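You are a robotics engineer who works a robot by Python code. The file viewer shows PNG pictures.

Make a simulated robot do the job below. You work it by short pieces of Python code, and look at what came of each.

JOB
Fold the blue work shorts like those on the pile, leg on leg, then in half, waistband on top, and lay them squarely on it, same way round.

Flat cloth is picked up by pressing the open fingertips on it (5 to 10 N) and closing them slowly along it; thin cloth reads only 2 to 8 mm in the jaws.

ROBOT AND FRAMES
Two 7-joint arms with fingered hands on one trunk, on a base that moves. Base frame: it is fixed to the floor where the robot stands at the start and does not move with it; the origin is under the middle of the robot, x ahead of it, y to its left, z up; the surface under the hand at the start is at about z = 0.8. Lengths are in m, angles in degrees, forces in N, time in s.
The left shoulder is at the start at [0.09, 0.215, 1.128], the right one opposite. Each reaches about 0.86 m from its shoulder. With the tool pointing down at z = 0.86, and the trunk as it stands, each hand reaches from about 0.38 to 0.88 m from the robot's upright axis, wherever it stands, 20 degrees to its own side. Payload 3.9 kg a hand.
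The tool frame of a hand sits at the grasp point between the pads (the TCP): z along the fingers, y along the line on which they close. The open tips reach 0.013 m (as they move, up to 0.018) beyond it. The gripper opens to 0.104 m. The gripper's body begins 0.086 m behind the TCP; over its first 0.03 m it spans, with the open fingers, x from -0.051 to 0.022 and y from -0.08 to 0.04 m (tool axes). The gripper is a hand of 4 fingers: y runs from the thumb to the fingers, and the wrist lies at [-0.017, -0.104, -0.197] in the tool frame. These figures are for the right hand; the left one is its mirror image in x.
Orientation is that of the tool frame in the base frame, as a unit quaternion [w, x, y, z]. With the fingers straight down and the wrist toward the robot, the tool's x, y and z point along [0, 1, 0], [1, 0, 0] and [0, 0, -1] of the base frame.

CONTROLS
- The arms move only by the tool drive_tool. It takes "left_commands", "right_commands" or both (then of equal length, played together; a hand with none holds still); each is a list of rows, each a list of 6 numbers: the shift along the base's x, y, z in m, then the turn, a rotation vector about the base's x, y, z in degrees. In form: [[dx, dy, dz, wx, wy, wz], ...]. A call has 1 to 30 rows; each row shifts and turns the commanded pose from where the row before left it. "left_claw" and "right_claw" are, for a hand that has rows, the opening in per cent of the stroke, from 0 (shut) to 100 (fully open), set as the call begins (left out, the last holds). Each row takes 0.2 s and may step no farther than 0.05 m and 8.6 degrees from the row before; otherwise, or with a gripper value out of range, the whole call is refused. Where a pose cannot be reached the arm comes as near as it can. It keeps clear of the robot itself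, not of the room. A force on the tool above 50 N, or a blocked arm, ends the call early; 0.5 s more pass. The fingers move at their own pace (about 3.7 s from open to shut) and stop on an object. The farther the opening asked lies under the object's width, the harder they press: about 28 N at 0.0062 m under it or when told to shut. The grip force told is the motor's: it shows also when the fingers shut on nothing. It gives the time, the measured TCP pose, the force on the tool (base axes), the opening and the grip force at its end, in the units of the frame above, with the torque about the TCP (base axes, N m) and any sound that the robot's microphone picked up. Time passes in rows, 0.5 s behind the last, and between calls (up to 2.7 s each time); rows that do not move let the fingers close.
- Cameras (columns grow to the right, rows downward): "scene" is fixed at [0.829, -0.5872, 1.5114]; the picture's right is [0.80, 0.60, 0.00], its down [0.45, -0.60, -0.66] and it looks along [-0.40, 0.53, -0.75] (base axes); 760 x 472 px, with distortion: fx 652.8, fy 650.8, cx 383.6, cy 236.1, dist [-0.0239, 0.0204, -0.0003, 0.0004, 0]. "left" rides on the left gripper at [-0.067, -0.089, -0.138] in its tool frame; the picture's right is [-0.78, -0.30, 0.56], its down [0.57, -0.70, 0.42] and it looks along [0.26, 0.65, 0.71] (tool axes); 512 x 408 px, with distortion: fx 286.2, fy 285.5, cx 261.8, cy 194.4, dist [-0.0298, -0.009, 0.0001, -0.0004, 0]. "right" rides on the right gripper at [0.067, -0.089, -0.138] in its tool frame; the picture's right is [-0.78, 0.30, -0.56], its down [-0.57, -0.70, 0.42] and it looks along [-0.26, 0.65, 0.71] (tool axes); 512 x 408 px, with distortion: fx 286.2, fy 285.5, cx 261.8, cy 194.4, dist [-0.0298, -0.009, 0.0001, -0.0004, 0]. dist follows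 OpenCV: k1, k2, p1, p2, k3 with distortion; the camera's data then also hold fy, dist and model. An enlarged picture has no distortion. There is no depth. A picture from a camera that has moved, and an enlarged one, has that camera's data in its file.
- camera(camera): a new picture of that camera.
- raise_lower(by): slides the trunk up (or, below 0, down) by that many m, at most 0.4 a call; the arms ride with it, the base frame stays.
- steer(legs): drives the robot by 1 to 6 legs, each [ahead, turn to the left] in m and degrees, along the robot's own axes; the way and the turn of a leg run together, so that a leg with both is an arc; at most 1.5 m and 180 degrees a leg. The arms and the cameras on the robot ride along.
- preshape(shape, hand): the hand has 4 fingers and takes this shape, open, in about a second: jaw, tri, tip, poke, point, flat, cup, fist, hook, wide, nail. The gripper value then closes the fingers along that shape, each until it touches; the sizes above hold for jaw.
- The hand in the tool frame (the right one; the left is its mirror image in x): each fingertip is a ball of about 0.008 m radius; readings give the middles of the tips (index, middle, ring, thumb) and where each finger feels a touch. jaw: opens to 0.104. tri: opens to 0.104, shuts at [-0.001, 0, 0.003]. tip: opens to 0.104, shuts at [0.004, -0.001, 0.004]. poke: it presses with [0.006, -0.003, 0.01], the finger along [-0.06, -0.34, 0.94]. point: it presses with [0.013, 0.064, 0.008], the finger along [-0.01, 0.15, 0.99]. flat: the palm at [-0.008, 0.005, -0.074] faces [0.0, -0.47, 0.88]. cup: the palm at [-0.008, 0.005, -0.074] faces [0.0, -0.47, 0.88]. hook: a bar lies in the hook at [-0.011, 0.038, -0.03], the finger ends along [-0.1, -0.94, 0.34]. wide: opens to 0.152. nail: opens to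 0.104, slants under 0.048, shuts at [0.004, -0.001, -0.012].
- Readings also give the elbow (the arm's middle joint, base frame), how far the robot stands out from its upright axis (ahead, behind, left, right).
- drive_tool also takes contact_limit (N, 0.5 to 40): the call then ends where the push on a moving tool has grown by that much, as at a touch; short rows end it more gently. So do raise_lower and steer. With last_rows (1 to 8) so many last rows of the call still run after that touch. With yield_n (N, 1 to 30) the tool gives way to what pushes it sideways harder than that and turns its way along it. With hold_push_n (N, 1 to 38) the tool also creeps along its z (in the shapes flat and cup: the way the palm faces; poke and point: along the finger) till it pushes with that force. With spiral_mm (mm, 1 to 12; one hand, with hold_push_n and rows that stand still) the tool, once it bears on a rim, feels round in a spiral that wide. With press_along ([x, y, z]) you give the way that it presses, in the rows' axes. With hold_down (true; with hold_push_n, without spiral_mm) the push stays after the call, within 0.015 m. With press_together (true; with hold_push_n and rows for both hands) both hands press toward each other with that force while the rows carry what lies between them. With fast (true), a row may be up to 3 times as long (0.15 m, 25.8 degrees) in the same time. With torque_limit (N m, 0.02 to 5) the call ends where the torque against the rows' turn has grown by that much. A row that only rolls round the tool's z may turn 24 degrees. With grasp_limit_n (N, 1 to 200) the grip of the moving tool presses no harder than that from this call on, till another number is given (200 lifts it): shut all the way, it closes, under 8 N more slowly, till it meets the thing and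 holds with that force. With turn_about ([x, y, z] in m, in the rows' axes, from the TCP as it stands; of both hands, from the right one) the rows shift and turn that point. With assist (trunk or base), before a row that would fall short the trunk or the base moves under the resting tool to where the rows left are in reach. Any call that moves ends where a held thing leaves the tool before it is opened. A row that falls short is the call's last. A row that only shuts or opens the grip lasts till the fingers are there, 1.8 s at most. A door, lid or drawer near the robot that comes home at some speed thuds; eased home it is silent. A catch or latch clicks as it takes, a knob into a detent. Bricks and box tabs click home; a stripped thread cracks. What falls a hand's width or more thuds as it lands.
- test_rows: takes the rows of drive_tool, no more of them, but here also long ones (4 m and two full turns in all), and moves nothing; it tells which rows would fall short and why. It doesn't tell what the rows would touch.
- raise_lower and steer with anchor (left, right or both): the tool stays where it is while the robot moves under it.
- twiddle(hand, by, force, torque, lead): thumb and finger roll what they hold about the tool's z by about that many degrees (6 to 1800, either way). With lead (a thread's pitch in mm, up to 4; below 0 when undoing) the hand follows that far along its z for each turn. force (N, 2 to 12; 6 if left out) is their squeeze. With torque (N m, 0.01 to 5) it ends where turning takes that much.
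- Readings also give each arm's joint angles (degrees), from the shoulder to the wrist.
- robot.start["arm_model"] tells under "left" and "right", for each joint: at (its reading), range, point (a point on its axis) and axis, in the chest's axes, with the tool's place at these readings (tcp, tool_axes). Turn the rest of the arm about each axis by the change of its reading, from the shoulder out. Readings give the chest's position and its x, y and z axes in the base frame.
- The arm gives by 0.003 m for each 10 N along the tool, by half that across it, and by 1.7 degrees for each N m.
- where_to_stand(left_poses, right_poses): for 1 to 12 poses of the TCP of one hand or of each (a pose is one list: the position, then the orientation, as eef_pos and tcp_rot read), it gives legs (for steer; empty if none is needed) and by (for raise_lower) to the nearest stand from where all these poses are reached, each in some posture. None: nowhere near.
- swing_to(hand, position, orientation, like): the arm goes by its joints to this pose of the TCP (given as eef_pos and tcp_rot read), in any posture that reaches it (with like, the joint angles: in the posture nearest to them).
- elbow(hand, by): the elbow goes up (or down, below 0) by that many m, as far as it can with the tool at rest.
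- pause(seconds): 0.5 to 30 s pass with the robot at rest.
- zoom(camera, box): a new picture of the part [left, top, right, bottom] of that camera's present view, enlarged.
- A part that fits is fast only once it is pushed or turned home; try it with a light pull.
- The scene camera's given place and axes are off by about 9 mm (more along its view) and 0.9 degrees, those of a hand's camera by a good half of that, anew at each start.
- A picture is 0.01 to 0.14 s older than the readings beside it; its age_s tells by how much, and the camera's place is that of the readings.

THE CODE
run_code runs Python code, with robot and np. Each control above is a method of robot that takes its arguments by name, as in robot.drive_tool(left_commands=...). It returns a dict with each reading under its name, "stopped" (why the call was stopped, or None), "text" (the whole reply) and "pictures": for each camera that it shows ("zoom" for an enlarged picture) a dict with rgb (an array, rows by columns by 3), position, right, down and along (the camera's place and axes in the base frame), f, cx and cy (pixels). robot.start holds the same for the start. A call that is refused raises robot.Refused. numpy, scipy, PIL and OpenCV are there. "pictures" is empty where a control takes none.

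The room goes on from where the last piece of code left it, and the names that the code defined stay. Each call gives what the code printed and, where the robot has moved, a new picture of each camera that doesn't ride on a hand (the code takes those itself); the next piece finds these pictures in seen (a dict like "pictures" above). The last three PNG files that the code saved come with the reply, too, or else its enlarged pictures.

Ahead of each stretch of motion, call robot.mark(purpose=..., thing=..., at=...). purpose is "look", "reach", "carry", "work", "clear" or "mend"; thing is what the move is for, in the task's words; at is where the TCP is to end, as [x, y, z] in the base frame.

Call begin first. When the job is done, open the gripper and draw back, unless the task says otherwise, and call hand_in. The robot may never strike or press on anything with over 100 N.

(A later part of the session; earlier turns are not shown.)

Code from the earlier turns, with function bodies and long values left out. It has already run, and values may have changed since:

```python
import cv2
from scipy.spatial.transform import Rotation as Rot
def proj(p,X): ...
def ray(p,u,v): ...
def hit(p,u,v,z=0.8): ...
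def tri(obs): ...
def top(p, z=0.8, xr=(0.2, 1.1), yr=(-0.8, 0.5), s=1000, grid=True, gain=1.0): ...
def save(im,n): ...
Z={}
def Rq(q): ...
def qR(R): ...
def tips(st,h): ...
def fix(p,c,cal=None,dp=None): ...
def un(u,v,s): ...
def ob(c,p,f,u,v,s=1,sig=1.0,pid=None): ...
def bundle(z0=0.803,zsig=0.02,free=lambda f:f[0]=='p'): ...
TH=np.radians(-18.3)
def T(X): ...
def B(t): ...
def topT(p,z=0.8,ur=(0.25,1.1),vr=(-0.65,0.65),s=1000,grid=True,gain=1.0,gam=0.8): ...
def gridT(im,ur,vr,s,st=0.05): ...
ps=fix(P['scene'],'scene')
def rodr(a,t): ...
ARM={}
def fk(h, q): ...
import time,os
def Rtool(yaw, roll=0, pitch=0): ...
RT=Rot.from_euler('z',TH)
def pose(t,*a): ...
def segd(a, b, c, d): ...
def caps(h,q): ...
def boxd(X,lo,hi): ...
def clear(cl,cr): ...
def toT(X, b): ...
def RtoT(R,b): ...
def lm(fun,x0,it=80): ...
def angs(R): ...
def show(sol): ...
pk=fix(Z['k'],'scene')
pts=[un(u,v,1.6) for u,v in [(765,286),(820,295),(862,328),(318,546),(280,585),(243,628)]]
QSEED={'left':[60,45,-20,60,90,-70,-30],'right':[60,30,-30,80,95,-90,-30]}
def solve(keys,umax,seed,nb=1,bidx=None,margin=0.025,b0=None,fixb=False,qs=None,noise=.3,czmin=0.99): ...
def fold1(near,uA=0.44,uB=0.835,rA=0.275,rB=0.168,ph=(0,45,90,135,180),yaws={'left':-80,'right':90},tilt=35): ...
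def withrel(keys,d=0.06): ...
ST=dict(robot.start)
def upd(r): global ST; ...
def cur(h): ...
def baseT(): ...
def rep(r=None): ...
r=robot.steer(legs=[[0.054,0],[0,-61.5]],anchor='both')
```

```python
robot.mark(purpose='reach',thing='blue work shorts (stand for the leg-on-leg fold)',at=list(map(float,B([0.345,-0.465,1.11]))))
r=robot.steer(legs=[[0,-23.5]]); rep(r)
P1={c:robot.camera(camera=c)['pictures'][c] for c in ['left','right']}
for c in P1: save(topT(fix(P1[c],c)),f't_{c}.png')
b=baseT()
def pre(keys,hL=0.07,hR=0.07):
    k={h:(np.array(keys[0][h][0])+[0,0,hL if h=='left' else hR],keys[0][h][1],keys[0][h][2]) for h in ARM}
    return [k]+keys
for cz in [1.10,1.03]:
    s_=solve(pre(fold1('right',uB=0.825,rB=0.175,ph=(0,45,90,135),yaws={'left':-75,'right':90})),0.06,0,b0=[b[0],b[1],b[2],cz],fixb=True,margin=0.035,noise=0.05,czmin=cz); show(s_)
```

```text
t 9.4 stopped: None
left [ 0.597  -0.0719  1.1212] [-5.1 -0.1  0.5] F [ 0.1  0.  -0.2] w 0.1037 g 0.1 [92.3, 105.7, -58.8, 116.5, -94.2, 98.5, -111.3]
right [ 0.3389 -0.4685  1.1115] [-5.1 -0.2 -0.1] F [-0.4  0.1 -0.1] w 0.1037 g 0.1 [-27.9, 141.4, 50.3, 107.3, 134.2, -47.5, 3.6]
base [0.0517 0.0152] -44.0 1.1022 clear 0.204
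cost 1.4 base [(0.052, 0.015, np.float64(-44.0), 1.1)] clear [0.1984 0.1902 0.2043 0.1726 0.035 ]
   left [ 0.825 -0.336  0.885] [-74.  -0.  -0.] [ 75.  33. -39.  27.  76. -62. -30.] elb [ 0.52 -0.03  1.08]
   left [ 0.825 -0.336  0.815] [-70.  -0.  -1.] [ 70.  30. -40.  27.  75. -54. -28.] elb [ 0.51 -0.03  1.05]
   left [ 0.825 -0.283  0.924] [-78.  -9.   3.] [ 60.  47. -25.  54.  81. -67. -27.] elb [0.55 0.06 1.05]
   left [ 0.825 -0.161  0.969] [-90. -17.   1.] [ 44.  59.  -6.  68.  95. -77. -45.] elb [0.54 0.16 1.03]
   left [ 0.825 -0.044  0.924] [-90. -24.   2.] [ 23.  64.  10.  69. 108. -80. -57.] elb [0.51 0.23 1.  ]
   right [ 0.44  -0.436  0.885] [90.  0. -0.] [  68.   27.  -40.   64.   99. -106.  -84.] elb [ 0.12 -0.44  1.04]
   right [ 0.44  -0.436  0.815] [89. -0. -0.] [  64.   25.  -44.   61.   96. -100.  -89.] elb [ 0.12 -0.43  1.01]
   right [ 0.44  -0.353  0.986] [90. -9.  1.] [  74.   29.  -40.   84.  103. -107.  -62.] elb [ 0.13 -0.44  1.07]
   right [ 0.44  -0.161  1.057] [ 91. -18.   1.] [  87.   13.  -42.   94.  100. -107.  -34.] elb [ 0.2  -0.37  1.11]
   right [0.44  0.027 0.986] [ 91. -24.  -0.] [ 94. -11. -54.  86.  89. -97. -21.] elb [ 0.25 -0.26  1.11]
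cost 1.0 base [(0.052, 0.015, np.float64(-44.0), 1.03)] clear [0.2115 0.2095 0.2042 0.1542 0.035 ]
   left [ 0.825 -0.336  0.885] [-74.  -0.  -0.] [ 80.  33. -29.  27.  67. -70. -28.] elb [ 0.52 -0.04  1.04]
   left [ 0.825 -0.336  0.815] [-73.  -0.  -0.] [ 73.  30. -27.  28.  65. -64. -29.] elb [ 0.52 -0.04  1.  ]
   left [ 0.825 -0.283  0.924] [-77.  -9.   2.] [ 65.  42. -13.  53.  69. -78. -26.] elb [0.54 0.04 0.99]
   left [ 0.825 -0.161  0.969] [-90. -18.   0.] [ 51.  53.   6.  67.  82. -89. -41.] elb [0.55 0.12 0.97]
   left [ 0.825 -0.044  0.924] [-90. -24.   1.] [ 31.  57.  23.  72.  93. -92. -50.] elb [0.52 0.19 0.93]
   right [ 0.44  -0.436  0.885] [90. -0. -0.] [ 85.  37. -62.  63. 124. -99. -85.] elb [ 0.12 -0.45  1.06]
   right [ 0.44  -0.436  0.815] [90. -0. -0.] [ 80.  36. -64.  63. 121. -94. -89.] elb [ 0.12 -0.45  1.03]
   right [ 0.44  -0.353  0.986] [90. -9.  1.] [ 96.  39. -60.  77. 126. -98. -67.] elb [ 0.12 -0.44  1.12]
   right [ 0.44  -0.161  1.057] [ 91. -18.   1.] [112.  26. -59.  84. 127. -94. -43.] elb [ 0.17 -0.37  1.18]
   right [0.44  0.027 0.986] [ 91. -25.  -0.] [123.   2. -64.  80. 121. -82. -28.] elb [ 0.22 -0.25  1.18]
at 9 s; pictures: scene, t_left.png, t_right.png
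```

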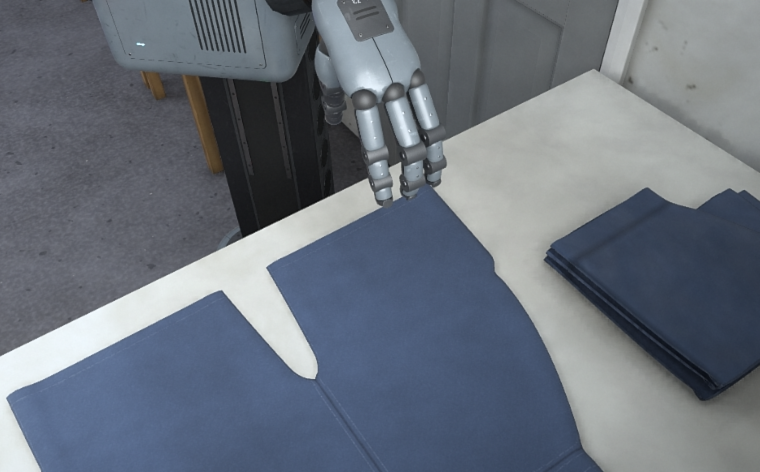

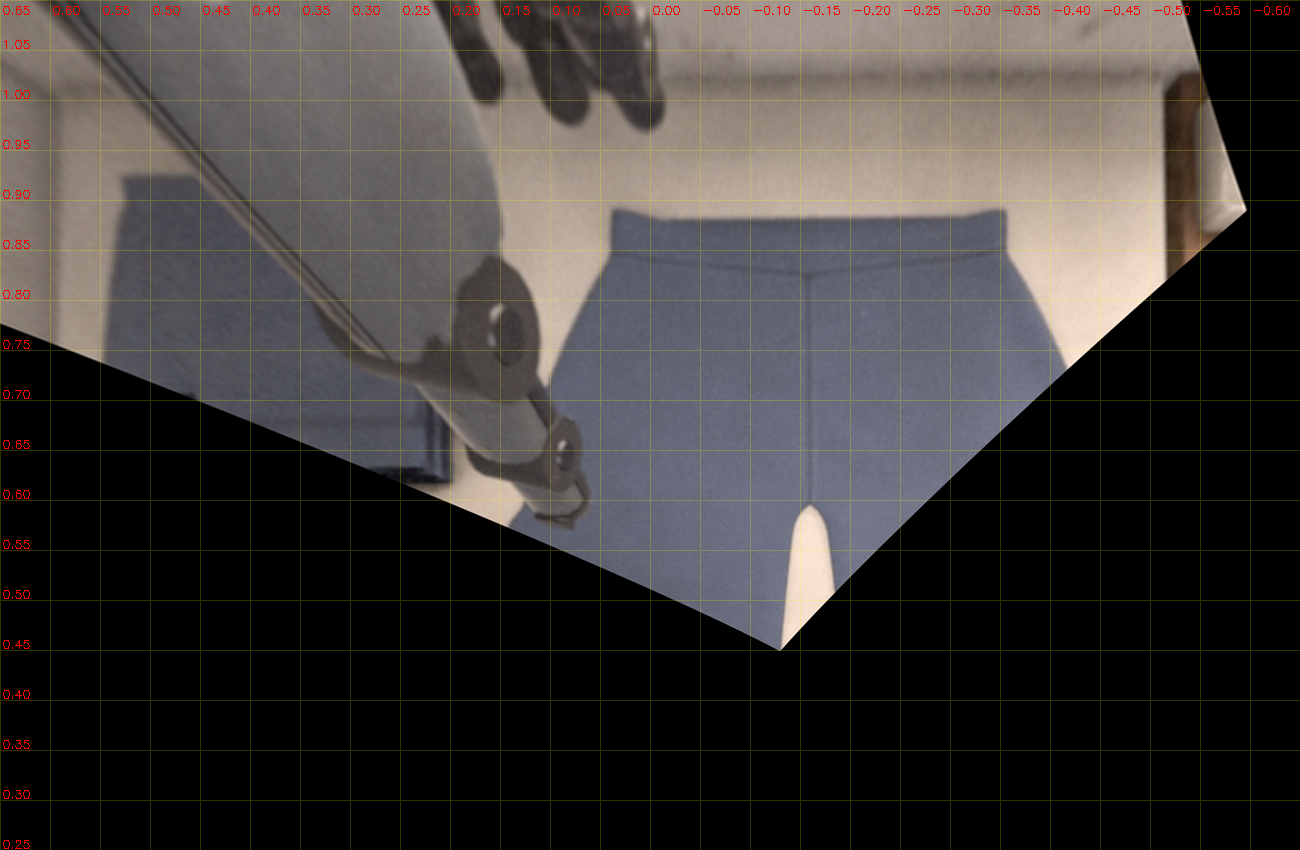

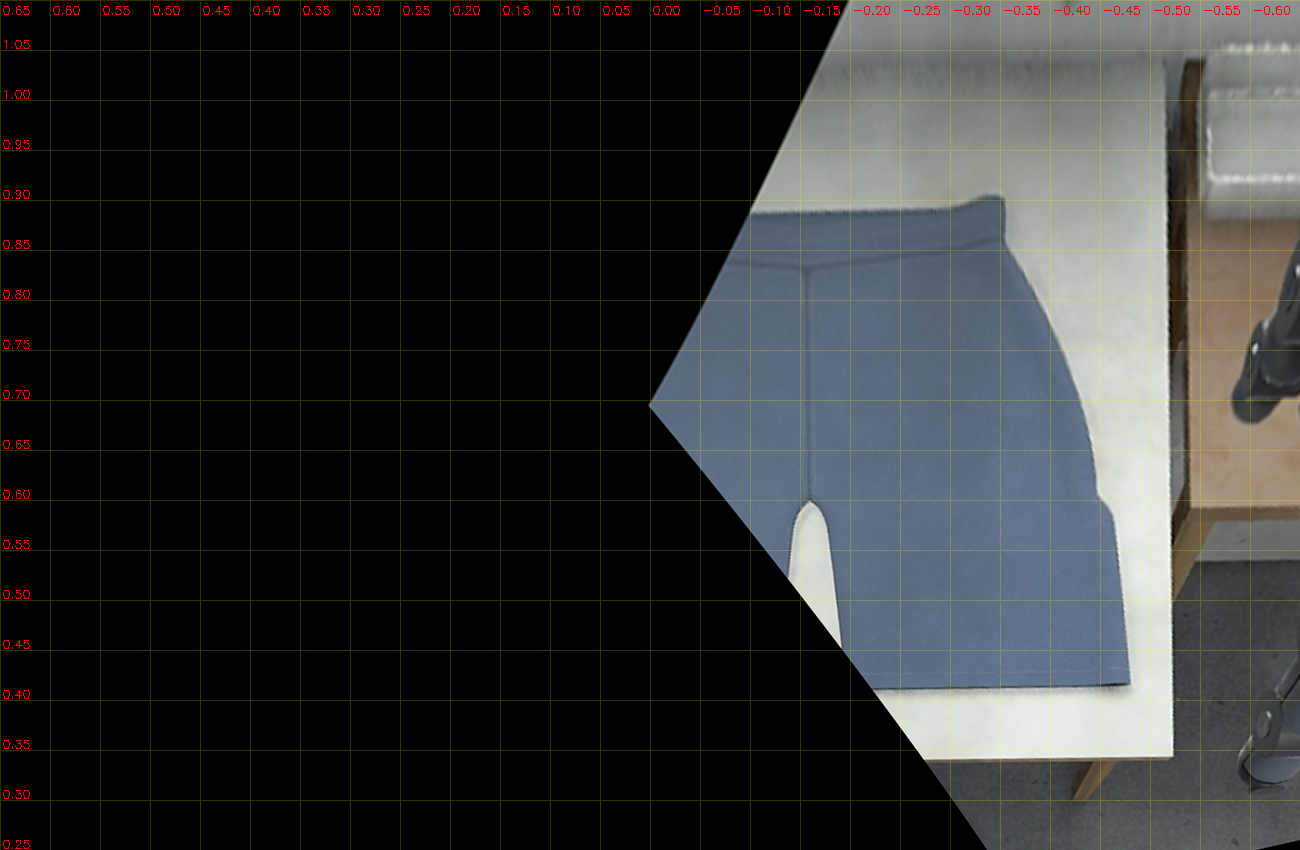

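```python
def ik(h,pos,R,q0,b=None,w=0.05):
    b=baseT() if b is None else np.array(b); q0=np.radians(q0); Rm=R.as_matrix(); L=ARM[h]['lim']
    def fun(Q):
        p,t,Rr=fk(h,Q); bb=np.tile(b,(len(Q),1))
        e=Rot.from_matrix(RtoT(Rr,bb)@Rm.T).as_rotvec()
        return np.concatenate([(toT(t,bb)-pos)/0.001,e/0.005,(Q-q0)*w*20,(np.maximum(L[:,0]+.05-Q,0)+np.maximum(Q-L[:,1]+.05,0))/0.003],1)
    x,c,r=lm(fun,q0.copy()); return np.degrees(x),np.abs(r[:6]).max()
def pathchk(h,q1):
    b=baseT(); q0=np.array(ST[h+'_joint angles']); o='left' if h=='right' else 'right'
    for s_ in np.linspace(0,1,9):
        q=np.radians(q0+(q1-q0)*s_); c=caps(h,q); co=caps(o,np.radians(ST[o+'_joint angles']))
        print(round(s_,2),'tcp',toT(c[3],b).round(3),'elb',toT(c[2][3],b).round(2),'wr',toT(c[2][5],b).round(2),'cl',(clear(c,co) if h=='left' else clear(co,c)).min().round(3))
pR=np.array([0.44,-0.44,0.92]);RR=Rtool(90); qR_,e=ik('right',pR,RR,[70,28,-42,66,102,-105,-80]); print(qR_,e); pathchk('right',qR_)
for pL,RL in [(np.array([0.80,-0.31,0.93]),Rtool(-72)),(np.array([0.76,-0.26,0.95]),Rtool(-65))]:
    qL_,e=ik('left',pL,RL,[72,40,-38,40,78,-65,-30]); print(qL_,e); pathchk('left',qL_)
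save(cv2.resize(P1['right']['rgb'],None,fx=2,fy=2,interpolation=cv2.INTER_CUBIC),'r.png')
```

```text
[  71.5616   28.903   -40.6753   63.6302  103.0191 -107.1454  -82.9   ] 0.00048794868331107405
0.0 tcp [ 0.338 -0.47   1.111] elb [-0.11 -0.38  1.32] wr [ 0.23 -0.48  1.31] cl 0.204
0.12 tcp [ 0.251 -0.579  1.171] elb [-0.17 -0.39  1.28] wr [ 0.13 -0.56  1.35] cl 0.204
0.25 tcp [ 0.166 -0.652  1.171] elb [-0.21 -0.4   1.23] wr [ 0.03 -0.62  1.35] cl 0.204
0.38 tcp [ 0.122 -0.693  1.12 ] elb [-0.22 -0.42  1.16] wr [-0.02 -0.68  1.29] cl 0.204
0.5 tcp [ 0.136 -0.702  1.045] elb [-0.2  -0.45  1.1 ] wr [-0.01 -0.73  1.21] cl 0.204
0.62 tcp [ 0.202 -0.675  0.977] elb [-0.14 -0.47  1.05] wr [ 0.07 -0.75  1.14] cl 0.204
0.75 tcp [ 0.291 -0.615  0.933] elb [-0.05 -0.48  1.03] wr [ 0.19 -0.73  1.1 ] cl 0.204
0.88 tcp [ 0.377 -0.531  0.917] elb [ 0.04 -0.47  1.04] wr [ 0.33 -0.66  1.1 ] cl 0.204
1.0 tcp [ 0.44 -0.44  0.92] elb [ 0.12 -0.44  1.06] wr [ 0.46 -0.54  1.12] cl 0.204
[ 64.3458  46.676  -37.5404  59.8814  73.1489 -67.4701 -10.7774] 0.005017423526765263
0.0 tcp [ 0.596 -0.074  1.121] elb [0.48 0.28 1.22] wr [ 0.5  -0.05  1.32] cl 0.204
0.12 tcp [ 0.531 -0.197  1.161] elb [0.5  0.25 1.22] wr [ 0.51 -0.07  1.34] cl 0.207
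0.25 tcp [ 0.487 -0.282  1.266] elb [0.52 0.22 1.21] wr [ 0.54 -0.09  1.36] cl 0.198
0.38 tcp [ 0.521 -0.319  1.39 ] elb [0.54 0.19 1.19] wr [ 0.58 -0.1   1.37] cl 0.207
0.5 tcp [ 0.639 -0.321  1.462] elb [0.55 0.16 1.17] wr [ 0.63 -0.12  1.37] cl 0.207
0.62 tcp [ 0.791 -0.311  1.425] elb [0.56 0.13 1.15] wr [ 0.68 -0.14  1.34] cl 0.207
0.75 tcp [ 0.898 -0.305  1.28 ] elb [0.56 0.1  1.12] wr [ 0.73 -0.16  1.29] cl 0.207
0.88 tcp [ 0.9   -0.308  1.087] elb [0.56 0.07 1.09] wr [ 0.77 -0.18  1.21] cl 0.207
1.0 tcp [ 0.8  -0.31  0.93] elb [0.55 0.05 1.06] wr [ 0.78 -0.21  1.13] cl 0.207
[ 51.5486  57.927  -31.1212  86.3958  68.0001 -71.2476   8.0367] 0.007446885684103677
0.0 tcp [ 0.596 -0.074  1.121] elb [0.48 0.28 1.22] wr [ 0.5  -0.05  1.32] cl 0.204
0.12 tcp [ 0.522 -0.192  1.147] elb [0.5  0.26 1.22] wr [ 0.5  -0.07  1.33] cl 0.207
0.25 tcp [ 0.465 -0.273  1.235] elb [0.52 0.23 1.21] wr [ 0.51 -0.08  1.34] cl 0.188
0.38 tcp [ 0.481 -0.311  1.348] elb [0.53 0.21 1.19] wr [ 0.54 -0.1   1.34] cl 0.189
0.5 tcp [ 0.58  -0.317  1.418] elb [0.54 0.19 1.17] wr [ 0.58 -0.11  1.34] cl 0.207
0.62 tcp [ 0.718 -0.309  1.392] elb [0.55 0.17 1.14] wr [ 0.62 -0.12  1.32] cl 0.207
0.75 tcp [ 0.821 -0.297  1.268] elb [0.56 0.15 1.11] wr [ 0.67 -0.13  1.27] cl 0.207
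0.88 tcp [ 0.836 -0.282  1.096] elb [0.56 0.14 1.08] wr [ 0.71 -0.15  1.22] cl 0.207
1.0 tcp [ 0.76 -0.26  0.95] elb [0.55 0.13 1.04] wr [ 0.73 -0.16  1.15] cl 0.207
at 9 s; pictures: r.png
```

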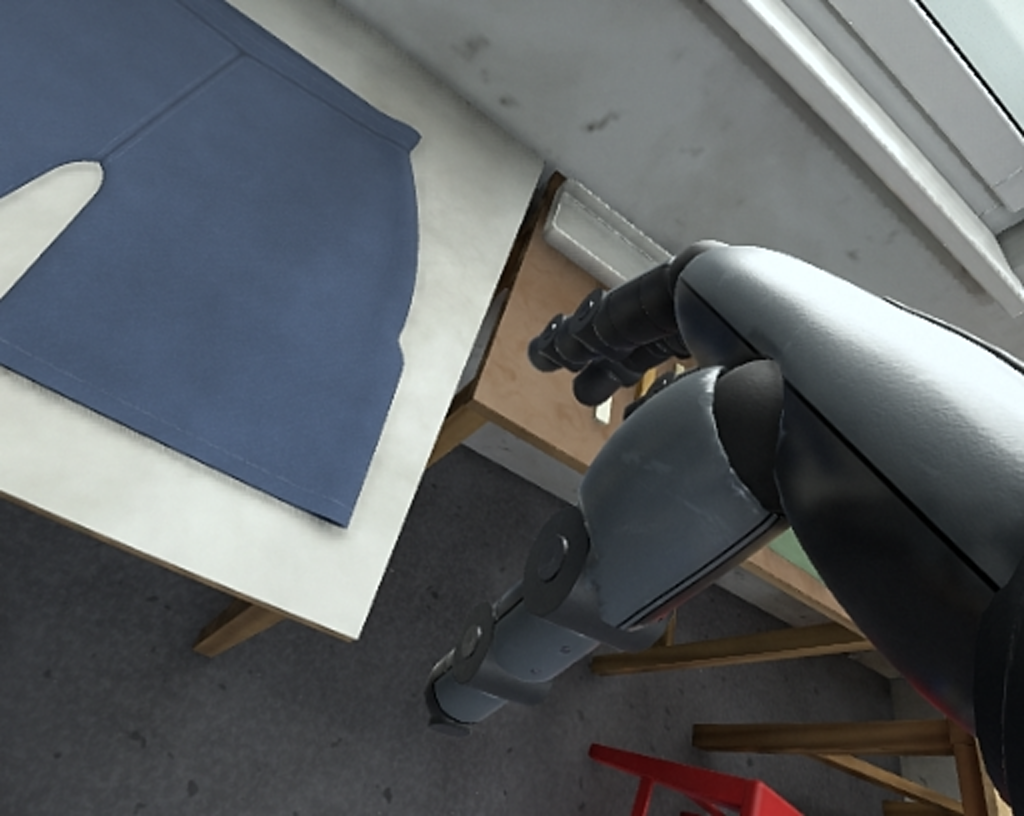

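```python
pr=fix(P1['right'],'right'); print(T(pr['position']))
for n,(u,v) in {'stoolfoot':(592,750),'wood foot':(695,738),'desk foot':(594,665),'table foot':(200,645)}.items(): print(n,T(hit(pr,*un(u,v,2),0)))
for z in [0.3,0.45,0.6,0.75]: print(z,'stool top',T(hit(pr,*un(757,785,2),z)),'wood',T(hit(pr,*un(955,735,2),z)))
for n,(c,b) in {'n':('right',[110,210,200,282]),'o':('right',[160,40,240,104]),'p':('scene',[0,340,110,420])}.items():
    p=robot.zoom(camera=c,box=b)['pictures']['zoom']; Z[n]=p
    im=np.clip((p['rgb']/255.)**0.6*255*1.1,0,255).astype(np.uint8)
    save(cv2.resize(im,None,fx=1.6,fy=1.6,interpolation=cv2.INTER_CUBIC),f'z{n}.png')
```

```text
[ 0.2527 -0.3919  1.2521]
stoolfoot [ 0.4733 -1.4003  0.    ]
wood foot [ 0.5924 -1.7472  0.    ]
desk foot [ 0.6609 -1.3663  0.    ]
table foot [ 0.3938 -0.4843  0.    ]
0.3 stool top [ 0.4699 -1.6213  0.3   ] wood [ 0.8163 -2.5896  0.3   ]
0.45 stool top [ 0.4357 -1.4276  0.45  ] wood [ 0.7275 -2.2434  0.45  ]
0.6 stool top [ 0.4015 -1.2339  0.6   ] wood [ 0.6387 -1.8971  0.6   ]
0.75 stool top [ 0.3672 -1.0402  0.75  ] wood [ 0.5499 -1.5508  0.75  ]
at 9 s; pictures: zn.png, zo.png, zp.png
```

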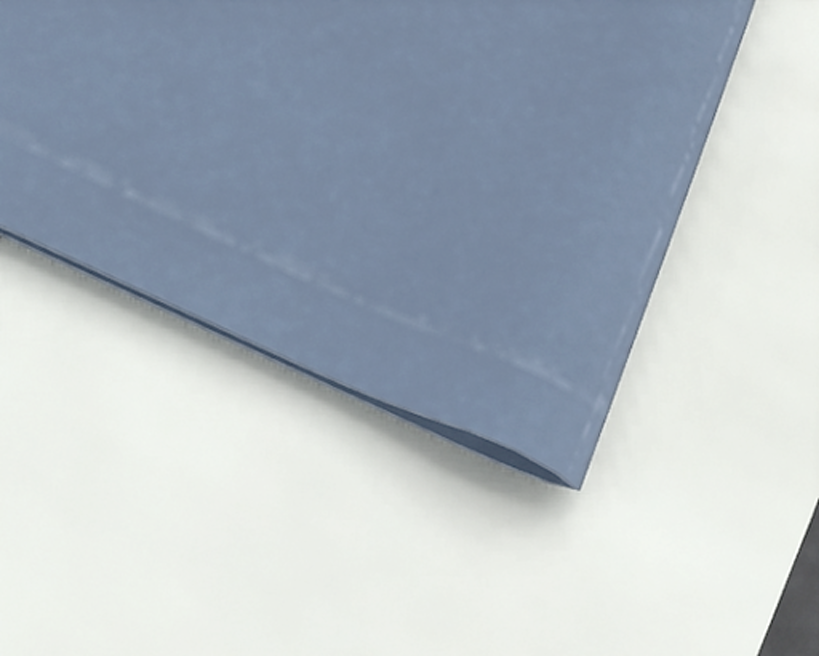

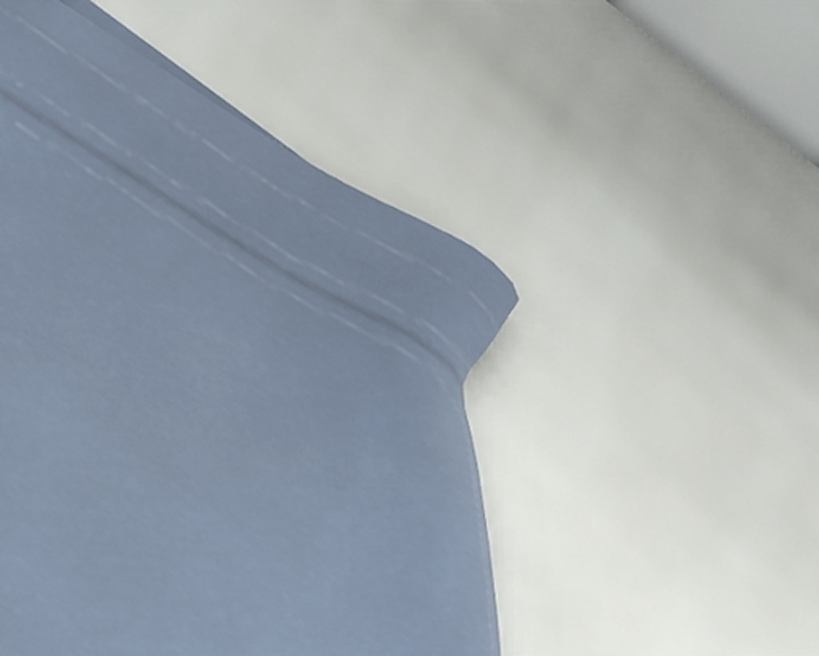

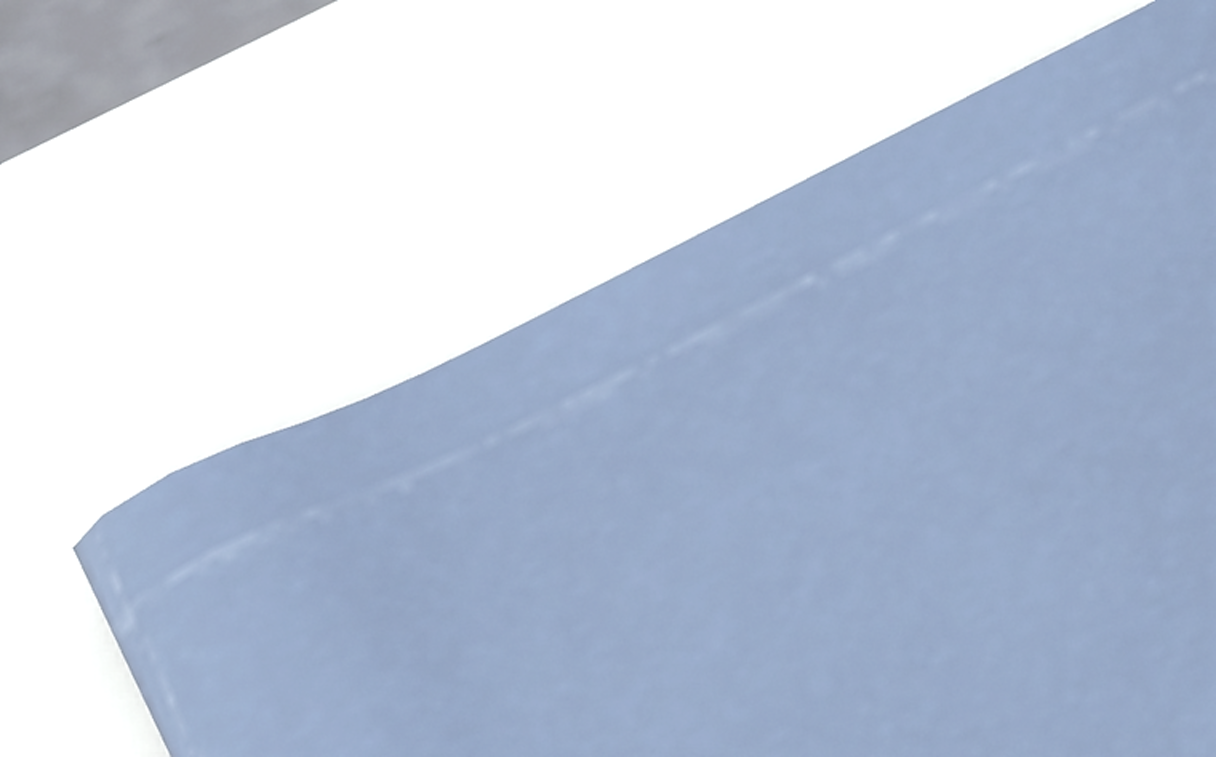

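```python
def swing(h,p,R,like):
    return robot.swing_to(hand=h,position=list(map(float,B(p))),orientation=qR(RT*R),like=[float(a) for a in like])
robot.mark(purpose='reach',thing='blue work shorts, hem corner of the right leg',at=list(map(float,B(pR))))
try:
    r=swing('right',pR,RR,qR_); rep(r)
    robot.mark(purpose='reach',thing='blue work shorts, waist corner on the right',at=list(map(float,B(pL))))
    r=swing('left',pL,RL,qL_); rep(r)
except robot.Refused as e: print('refused',e)
```

```text
t 13.3 stopped: None
left [ 0.5967 -0.0724  1.1211] [-5.1 -0.1  0.4] F [-0.1 -0.   0.1] w 0.1037 g 0.2 [92.9, 105.7, -59.3, 116.4, -94.1, 98.5, -111.3]
right [ 0.4398 -0.4397  0.9196] [90.  -0.1  0.2] F [-0.1 -0.1  0.1] w 0.1039 g 0.0 [72.7, 29.9, -43.0, 63.4, 105.0, -106.2, -83.2]
base [0.0517 0.0152] -44.0 1.1016 clear 0.204
t 19.2 stopped: None
left [ 0.76   -0.2596  0.9493] [-64.9   0.1   0.1] F [-0.2 -0.2 -0.1] w 0.1037 g 0.1 [51.0, 56.4, -29.6, 86.0, 66.6, -72.3, 7.7]
right [ 0.4403 -0.4399  0.9197] [89.8 -0.   0.2] F [-0.1 -0.  -0.1] w 0.1039 g 0.0 [72.5, 29.9, -43.0, 63.3, 104.9, -106.0, -83.3]
base [0.0517 0.0152] -44.0 1.1032 clear 0.205
at 19 s; pictures: scene
```

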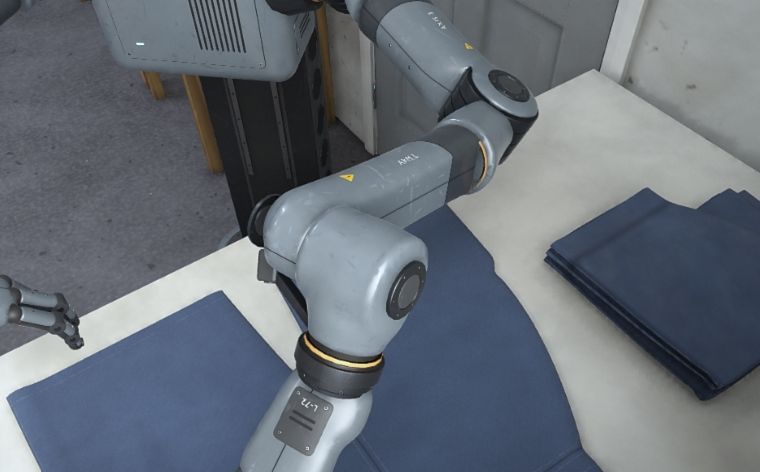

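```python
P2={c:robot.camera(camera=c)['pictures'][c] for c in ['left','right']}
save(topT(fix(P2['left'],'left'),z=0.806,ur=(0.65,0.95),vr=(-0.5,-0.2),s=3000),'t_left.png')
save(topT(fix(P2['right'],'right'),z=0.806,ur=(0.33,0.63),vr=(-0.55,-0.25),s=3000),'t_right.png')
save(np.hstack([cv2.resize(P2[c]['rgb'],None,fx=1.5,fy=1.5,interpolation=cv2.INTER_CUBIC) for c in P2]),'raw.png')
def rows_of(h,poses,start=None):
    p0,R0=start or cur(h); out=[]
    for p,R in poses:
        p=np.asarray(p,float)
        out.append([float(a) for a in np.r_[B(p-p0),B((R*R0.inv()).as_rotvec(degrees=True))]]); p0,R0=p,R
    return out
def lerp(a,b,n,ease=False):
    d=(b[1]*a[1].inv()).as_rotvec(); out=[]
    for i in range(1,n+1):
        s_=i/n
        if ease: s_=0.5*s_+0.5*(3*s_*s_-2*s_**3)
        out.append((np.asarray(a[0])+(np.asarray(b[0])-np.asarray(a[0]))*s_,Rot.from_rotvec(d*s_)*a[1]))
    return out
VC=-0.161
def arc(h,phs,tiltL=35,tiltR=25):
    out=[]
    for a in phs:
        s_=a/180
        if h=='right': u,r,yaw,tilt,pit=0.44,0.272,90,tiltR,0
        else: u,r,yaw,tilt,pit=0.83,0.166,-70-15*min(1,2*s_),tiltL,-8*s_
        out.append((np.array([u,VC-(r-0.0*s_)*np.cos(np.radians(a)),0.815+0.9*r*np.sin(np.radians(a))]),Rtool(yaw,-tilt*s_,pit)))
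    return out
phs=np.arange(0,181,15)
for tl,tr in [(35,25),(25,10)]:
    L=[(np.array([0.83,-0.345,0.87]),Rtool(-70)),(np.array([0.83,-0.345,0.812]),Rtool(-70))]+arc('left',phs,tl,tr); Rr=[(np.array([0.44,-0.455,0.87]),Rtool(90)),(np.array([0.44,-0.455,0.812]),Rtool(90))]+arc('right',phs,tl,tr)
    L.append((L[-1][0]+[0,0.06,0.02],L[-1][1])); Rr.append((Rr[-1][0]+[0,0.06,0.02],Rr[-1][1]))
    print(robot.test_rows(left_commands=rows_of('left',L),right_commands=rows_of('right',Rr))['text'])
```

```text
left hand would fall short: row 1, 2 (row 1: the arm is stretched; short by 0.006 m and 0.0 degrees; another posture of the arm reaches the last pose; with assist the robot looks for a place from which the rows are in reach)
right hand would fall short: row 13, 14, 15, 16 (row 13: the arm would meet the robot's body; short by 0.033 m and 1.0 degrees; no clear posture reaches the last pose from here; with assist the robot looks for a place from which the rows are in reach)
left fingertips at the last pose, as now bent (base frame): [[0.782, -0.244, 0.866], [0.804, -0.251, 0.868], [0.827, -0.255, 0.874], [0.823, -0.154, 0.8]]
right fingertips at the last pose, as now bent (base frame): [[0.476, 0.078, 0.808], [0.498, 0.071, 0.806], [0.521, 0.065, 0.81], [0.454, -0.028, 0.86]]
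left hand would fall short: row 1, 2, 3 (row 1: the arm is stretched; short by 0.006 m and 0.0 degrees; another posture of the arm reaches the last pose; with assist the robot looks for a place from which the rows are in reach)
right hand would fall short: row 15, 16 (row 15: the arm would meet the robot's body; short by 0.064 m and 0.0 degrees; no clear posture reaches the last pose from here; it does with the tool turned by [29.0, -9.0, 0.0] degrees about the base axes; with assist the robot looks for a place from which the rows are in reach)
left fingertips at the last pose, as now bent (base frame): [[0.782, -0.249, 0.857], [0.804, -0.256, 0.859], [0.827, -0.26, 0.865], [0.824, -0.148, 0.809]]
right fingertips at the last pose, as now bent (base frame): [[0.478, 0.083, 0.822], [0.5, 0.076, 0.821], [0.523, 0.07, 0.825], [0.453, -0.032, 0.845]]
at 19 s; pictures: scene, t_left.png, t_right.png, raw.png
```

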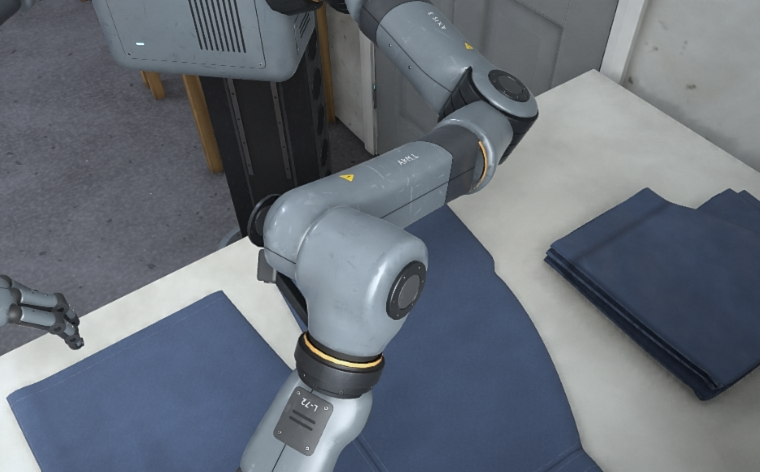

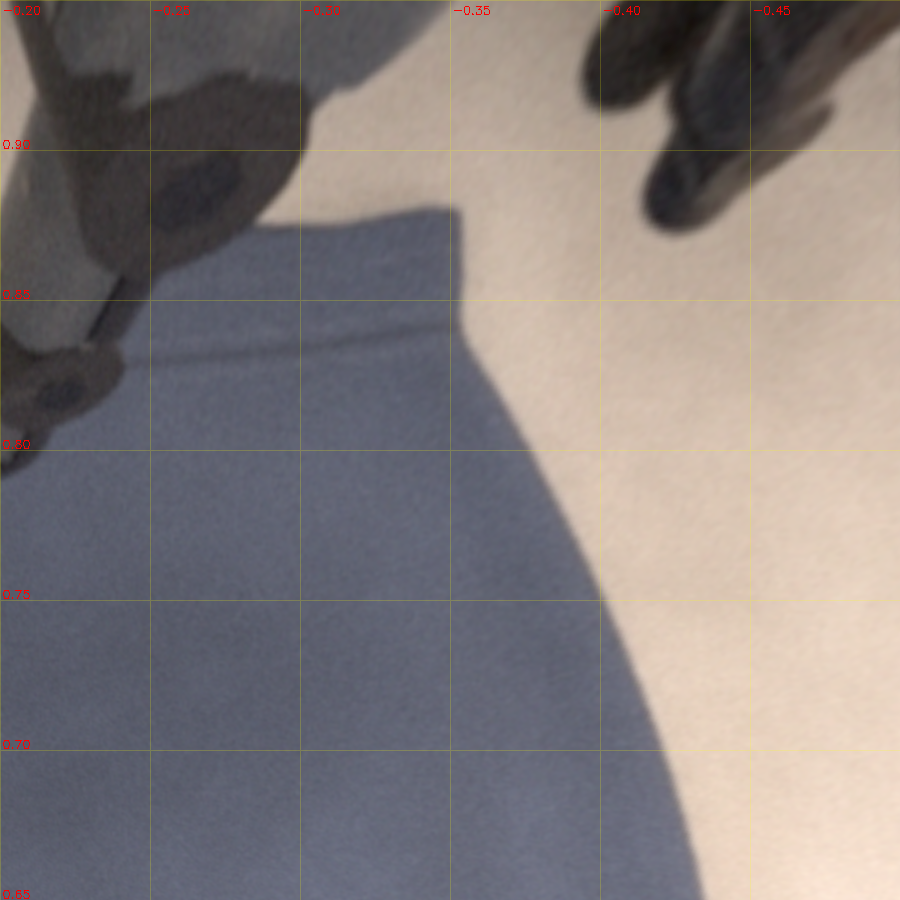

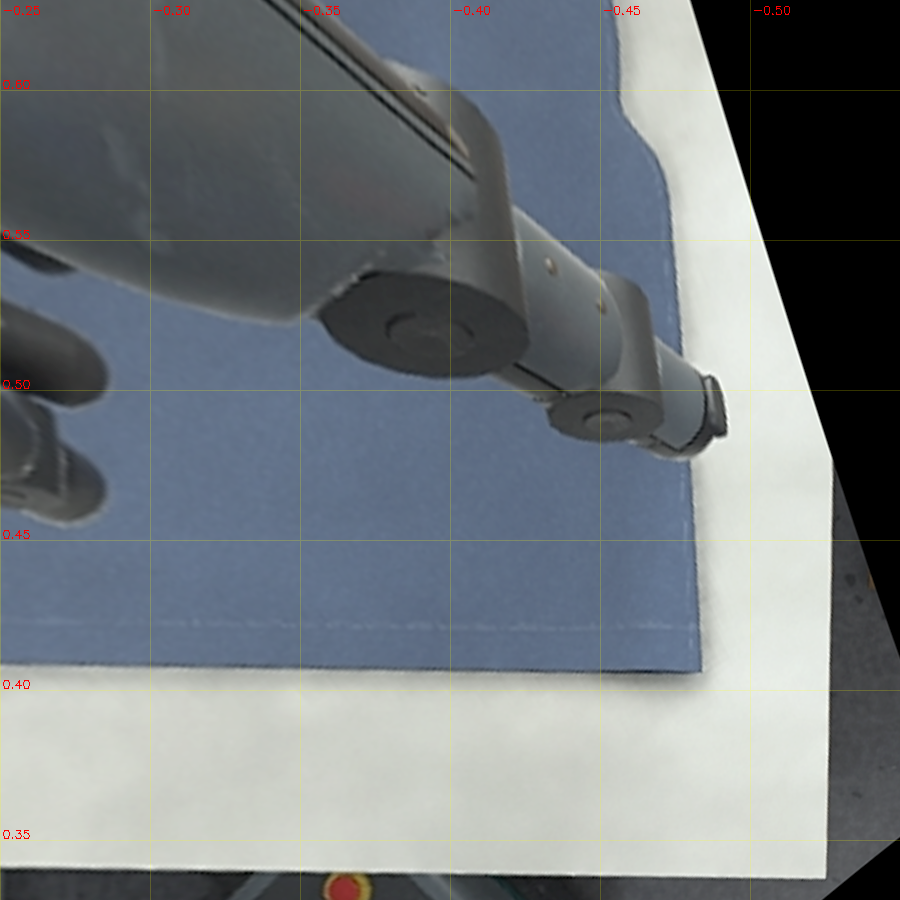

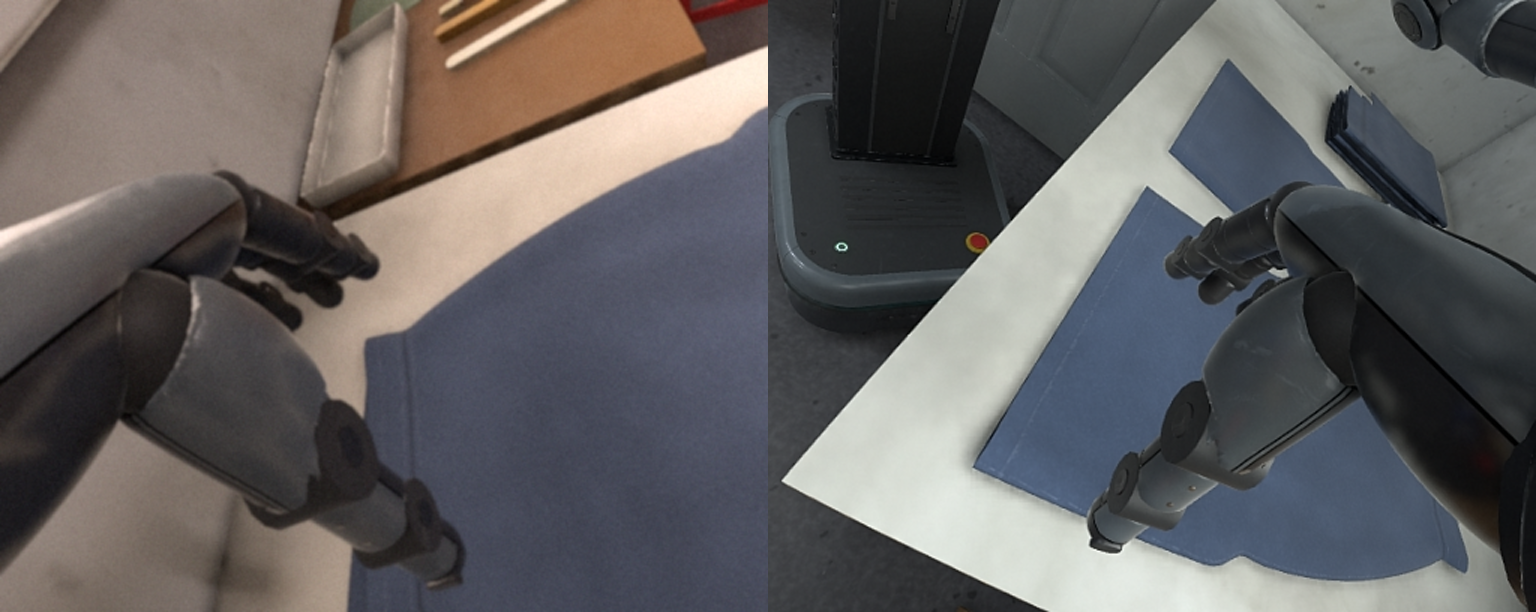

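```python
def emu(poses,bh):
    b=baseT(); out=[]
    Rz=Rot.from_euler('z',b[2]-bh[2]); 
    for p,R in poses:
        q=Rz.apply(np.asarray(p)-[bh[0],bh[1],0])+[b[0],b[1],0]; out.append((q,Rz*R))
    return out
def step(b,ahead,turn):
    t=np.radians(turn); ch=ahead*(np.sinc(t/2/np.pi)); a=b[2]+t/2
    return np.array([b[0]+ch*np.cos(a),b[1]+ch*np.sin(a),b[2]+t,b[3]])
def arc(h,phs,tilt=35,yawE=-90,pit=0):
    out=[]
    for a in phs:
        s_=a/180
        if h=='right': u,r,yaw,pt=0.437,0.279,90,0
        else: u,r,yaw,pt=0.845,0.156,-82+(yawE+82)*s_,pit*s_
        out.append((np.array([u,VC-r*np.cos(np.radians(a)),0.815+0.9*r*np.sin(np.radians(a))]),Rtool(yaw,-tilt*s_,pt)))
    return out
def tst(L,Rr):
    t=robot.test_rows(left_commands=rows_of('left',L),right_commands=rows_of('right',Rr))['text']
    return ' | '.join(l[:130] for l in t.split('\n') if 'fingertips' not in l)
b=baseT()
for fw in [0.05,0.07]:
  b1=step(b,fw,0)
  for ah,tn in [(0,20),(0.03,30),(0.0,30),(0.05,40)]:
    b2=step(b1,ah,tn); res=[]
    PP={}
    for h,g in [('left',(np.array([0.845,-0.334,0.812]),Rtool(-82))),('right',(np.array([0.437,-0.458,0.812]),Rtool(90)))]:
        kw=dict(tilt=40,pit=-8) if h=='left' else dict(tilt=35)
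        e=arc(h,[90,120,150,180],**kw); e.append((e[-1][0]+[0,0.06,0.02],e[-1][1]))
        PP[h]=emu([g]+arc(h,[0,45,90],**kw),b1)+emu(e,b2)
    print(fw,ah,tn,b2[:2],np.degrees(b2[2]).round(),tst(PP['left'],PP['right']))
```

```text
0.05 0 20 [ 0.0877 -0.0195] -24.0 left hand would fall short: row 8 (row 8: the arm would meet the other arm; short by 0.014 m and 1.0 degrees; another posture of t | right hand would fall short: row 8 (row 8: the arm would meet the other arm; short by 0.056 m and 3.0 degrees; no clear posture re
0.05 0.03 30 [ 0.1136 -0.0339] -14.0 left hand would fall short: row 8, 9 (row 8: the arm would meet the other arm; short by 0.024 m and 2.0 degrees; another posture o | right hand would fall short: row 8 (row 8: the arm would meet the other arm; short by 0.041 m and 2.0 degrees; no clear posture re
0.05 0.0 30 [ 0.0877 -0.0195] -14.0 left hand would fall short: row 8, 9 (row 8: the arm would meet the other arm; short by 0.049 m and 4.0 degrees; the last pose is  | right hand would fall short: row 8 (row 8: the arm would meet the other arm; short by 0.082 m and 4.0 degrees; no clear posture re
0.05 0.05 40 [ 0.1325 -0.0394] -4.0 left hand would fall short: row 8, 9 (row 8: the arm would meet the other arm; short by 0.026 m and 3.0 degrees; the last pose is  | right hand would fall short: row 8 (row 8: the arm would meet the other arm; short by 0.066 m and 3.0 degrees; another posture of 
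0.07 0 20 [ 0.1021 -0.0334] -24.0 right hand would fall short: row 8, 9 (row 8: the arm would meet the other arm; short by 0.056 m and 3.0 degrees; no clear posture
0.07 0.03 30 [ 0.128  -0.0478] -14.0 left hand would fall short: row 8, 9 (row 8: the arm would meet the other arm; short by 0.021 m and 2.0 degrees; another posture o | right hand would fall short: row 8 (row 8: the arm would meet the other arm; short by 0.041 m and 2.0 degrees; no clear posture re
0.07 0.0 30 [ 0.1021 -0.0334] -14.0 left hand would fall short: row 8, 9 (row 8: the arm is stretched; short by 0.007 m and 1.0 degrees; the last pose is in reach wit | right hand would fall short: row 8 (row 8: the arm would meet the other arm; short by 0.056 m and 3.0 degrees; no clear posture re
0.07 0.05 40 [ 0.1468 -0.0533] -4.0 left hand would fall short: row 8, 9 (row 8: the arm would meet the other arm; short by 0.024 m and 2.0 degrees; another posture o | right hand would fall short: row 8 (row 8: the arm would meet the robot's body; short by 0.096 m and 4.0 degrees; another posture
at 19 s; pictures: scene
```

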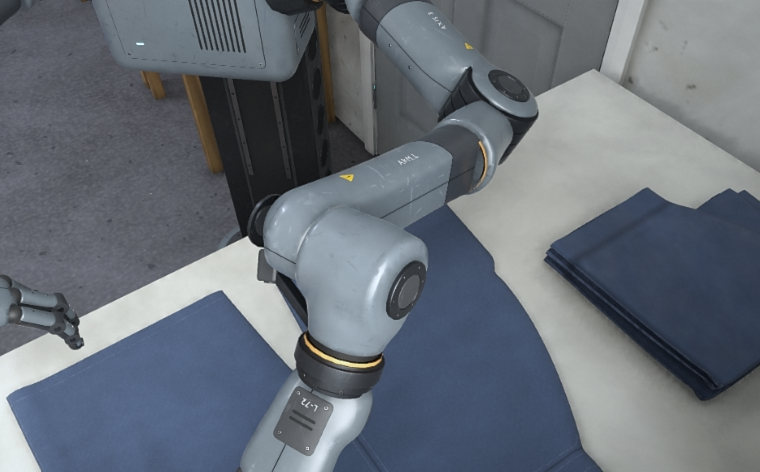

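```python
def paths(tL=40,tR=35,pit=-5):
    PP={}
    for h,g in [('left',(np.array([0.845,-0.334,0.812]),Rtool(-82))),('right',(np.array([0.437,-0.458,0.812]),Rtool(90)))]:
        kw=dict(tilt=tL,pit=pit) if h=='left' else dict(tilt=tR)
        e=arc(h,[0,30,60,90,120,150,165,180],**kw); e.append((e[-1][0]+[0,0.06,0.02],e[-1][1]))
        PP[h]=[g]+e
    return PP
PP=paths()
keys=[{h:(PP[h][i][0],PP[h][i][1],(3,3,5) if i==0 else (8,10,10)) for h in ARM} for i in [0,3,5,6,8,9]]
qs={'left':[60,45,-20,60,90,-70,-30],'right':[60,30,-30,80,95,-90,-30]}
for um in [0.12,0.18,0.24]:
    for cz in [1.1,1.3]:
        s_=solve(keys,um,0,b0=[um,-0.02,-0.7,cz],margin=0.09,noise=0.05,czmin=cz)
        c,(bs,I,cl)=s_; print(um,cz,round(c,1),bs[0,0,:2],np.degrees(bs[0,0,2]).round(),bs[0,0,3].round(3),cl[0].min(-1))
def emu(poses,bh):
    b=baseT(); out=[]
    Rz=Rot.from_euler('z',b[2]-bh[2]); 
    for p,R in poses:
        q=Rz.apply(np.asarray(p)-[bh[0],bh[1],bh[3]])+[b[0],b[1],b[3]]; out.append((q,Rz*R))
    return out
import re
def tst2(L,Rr):
    t=robot.test_rows(left_commands=rows_of('left',L),right_commands=rows_of('right',Rr))['text']
    return ' | '.join(re.sub(r'hand would fall short|the arm |degrees.*','',l)[:90] for l in t.split('\n') if 'fingertips' not in l)
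t0=time.time()
for u0,v0,hd in [(0.15,0.0,-35),(0.2,0.0,-30),(0.2,0.06,-45),(0.2,-0.06,-20)]:
    for cz in [1.2,1.3]:
        bh=[u0,v0,np.radians(hd),cz]; print(u0,v0,hd,cz,tst2(emu(PP['left'],bh),emu(PP['right'],bh)))
print(time.time()-t0)
```

```text
0.12 1.1 32.8 [0.12   0.1192] -47.0 1.1 [0.1947 0.2296 0.1158 0.0886 0.0893 0.0889]
0.12 1.3 88.0 [0.1205 0.0374] -45.0 1.298 [0.1506 0.1987 0.0897 0.089  0.0884 0.0867]
0.18 1.1 32.8 [0.123  0.1212] -47.0 1.1 [0.1965 0.231  0.1149 0.0887 0.0893 0.0889]
0.18 1.3 58.0 [0.1802 0.0917] -47.0 1.3 [0.1637 0.2211 0.0891 0.0889 0.088  0.0869]
0.24 1.1 32.8 [0.123  0.1212] -47.0 1.1 [0.1965 0.231  0.1149 0.0887 0.0893 0.0889]
0.24 1.3 26.9 [0.24   0.0946] -49.0 1.348 [0.1502 0.216  0.0891 0.0882 0.0898 0.0891]
0.15 0.0 -35 1.2 left : row 9 (row 9: would meet the other arm; short by 0.037 m and 4.0  | right : row 7, 8, 9, 10 (row 7: would meet the other arm; short by 0.027 m and 1.0 
0.15 0.0 -35 1.3 left : row 1, 2, 3, 9, 10 (row 1: is stretched; short by 0.068 m and 4.0  | right : row 8, 9, 10 (row 8: would meet the robot's body; short by 0.042 m and 1.0 
0.2 0.0 -30 1.2 right : row 7, 8, 9, 10 (row 7: would meet the robot's body; short by 0.112 m and 5.0 
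0.2 0.0 -30 1.3 left : row 1, 2 (row 1: is stretched; short by 0.04 m and 3.0  | right : row 6, 7, 8, 9, 10 (row 6: would meet the robot's body; short by 0.007 m and 0.0 
0.2 0.06 -45 1.2 right : row 7, 8, 9, 10 (row 7: would meet the robot's body; short by 0.084 m and 4.0 
0.2 0.06 -45 1.3 left : row 1 (row 1: is stretched; short by 0.01 m and 0.0  | right : row 7, 8, 9, 10 (row 7: would meet the robot's body; short by 0.092 m and 4.0 
0.2 -0.06 -20 1.2 right : row 6, 7, 8, 9, 10 (row 6: joint 2, 4 at its end (1 is at the shoulder); short by 
0.2 -0.06 -20 1.3 left : row 1, 2, 9, 10 (row 1: is stretched; short by 0.047 m and 4.0  | right : row 4, 5, 6, 7, 8, 9, 10 (row 4: joint 4 at its end (1 is at the shoulder); short 
6.005175590515137
at 19 s; pictures: scene
```

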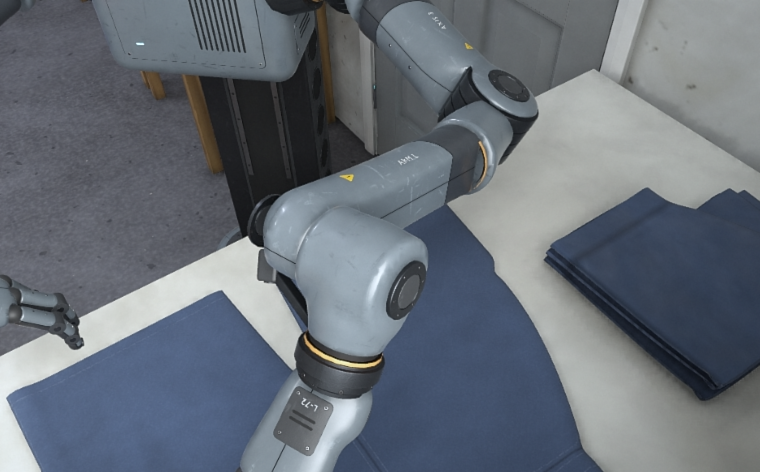

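```python
def mk(tL=40,tR=0,pitL=-5,pitR=0,yawR=90):
    L=[(np.array([0.836,-0.333,0.810]),Rtool(-72,0,-2))];Rr=[(np.array([0.437,-0.458,0.810]),Rtool(90))]
    for a in [30,60,90,120,140,155,170,180]:
        s_=a/180;c,sn=np.cos(np.radians(a)),np.sin(np.radians(a))
        L.append((np.array([0.836,VC-0.156*c,0.815+0.9*0.156*sn]),Rtool(-72-23*s_,-tL*s_,pitL*s_)))
        Rr.append((np.array([0.437,VC-0.277*c,0.815+0.9*0.277*sn]),Rtool(90+(yawR-90)*s_,-tR*s_,pitR*s_)))
    L.append((L[-1][0]+[0,0.06,0.02],L[-1][1]));Rr.append((Rr[-1][0]+[0,0.05,0.01],Rr[-1][1]))
    return L,Rr
b=baseT()
for fw,tn,dz in [(0,0,-0.08),(0.025,0,0),(0.025,0,-0.08),(0.04,6,-0.08),(0.06,10,-0.08)]:
    bh=step(b,fw,tn); bh[3]+=dz
    for kw in [dict(tR=0),dict(tR=15),dict(tR=10,pitR=15)]:
        L,Rr=mk(**kw); print(fw,tn,dz,kw,tst2(emu(L,bh),emu(Rr,bh)))
```

```text
0 0 -0.08 {'tR': 0} right : row 10 (row 10: would meet the robot's body; short by 0.034 m and 0.0 
0 0 -0.08 {'tR': 15} left : row 10 (row 10: would meet the other arm; short by 0.012 m and 0.0  | right : row 7, 8, 9 (row 7: would meet the robot's body; short by 0.022 m and 0.0 
0 0 -0.08 {'tR': 10, 'pitR': 15} right : row 7, 8, 9, 10 (row 7: would meet the robot's body; short by 0.067 m and 2.0 
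0.025 0 0 {'tR': 0} right : row 10 (row 10: would meet the robot's body; short by 0.043 m and 0.0 
0.025 0 0 {'tR': 15} left : row 10 (row 10: would meet the other arm; short by 0.044 m and 0.0  | right : row 7, 8, 9, 10 (row 7: would meet the robot's body; short by 0.021 m and 0.0 
0.025 0 0 {'tR': 10, 'pitR': 15} right : row 7, 8, 9, 10 (row 7: would meet the robot's body; short by 0.045 m and 1.0 
0.025 0 -0.08 {'tR': 0} right : row 10 (row 10: would meet the robot's body; short by 0.041 m and 0.0 
0.025 0 -0.08 {'tR': 15} right : row 7, 8, 9, 10 (row 7: would meet the robot's body; short by 0.032 m and 1.0 
0.025 0 -0.08 {'tR': 10, 'pitR': 15} right : row 7, 8, 9, 10 (row 7: would meet the robot's body; short by 0.066 m and 2.0 
0.04 6 -0.08 {'tR': 0} right : row 10 (row 10: would meet the other arm; short by 0.009 m and 0.0 
0.04 6 -0.08 {'tR': 15} right : row 8, 9 (row 8: would meet the robot's body; short by 0.011 m and 0.0 
0.04 6 -0.08 {'tR': 10, 'pitR': 15} right : row 8 (row 8: would meet the robot's body; short by 0.033 m and 1.0 
0.06 10 -0.08 {'tR': 0} every row is in reach
0.06 10 -0.08 {'tR': 15} right : row 10 (row 10: would meet the robot's body; short by 0.041 m and 0.0 
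0.06 10 -0.08 {'tR': 10, 'pitR': 15} right : row 10 (row 10: would meet the robot's body; short by 0.05 m and 0.0
at 19 s; pictures: scene
```

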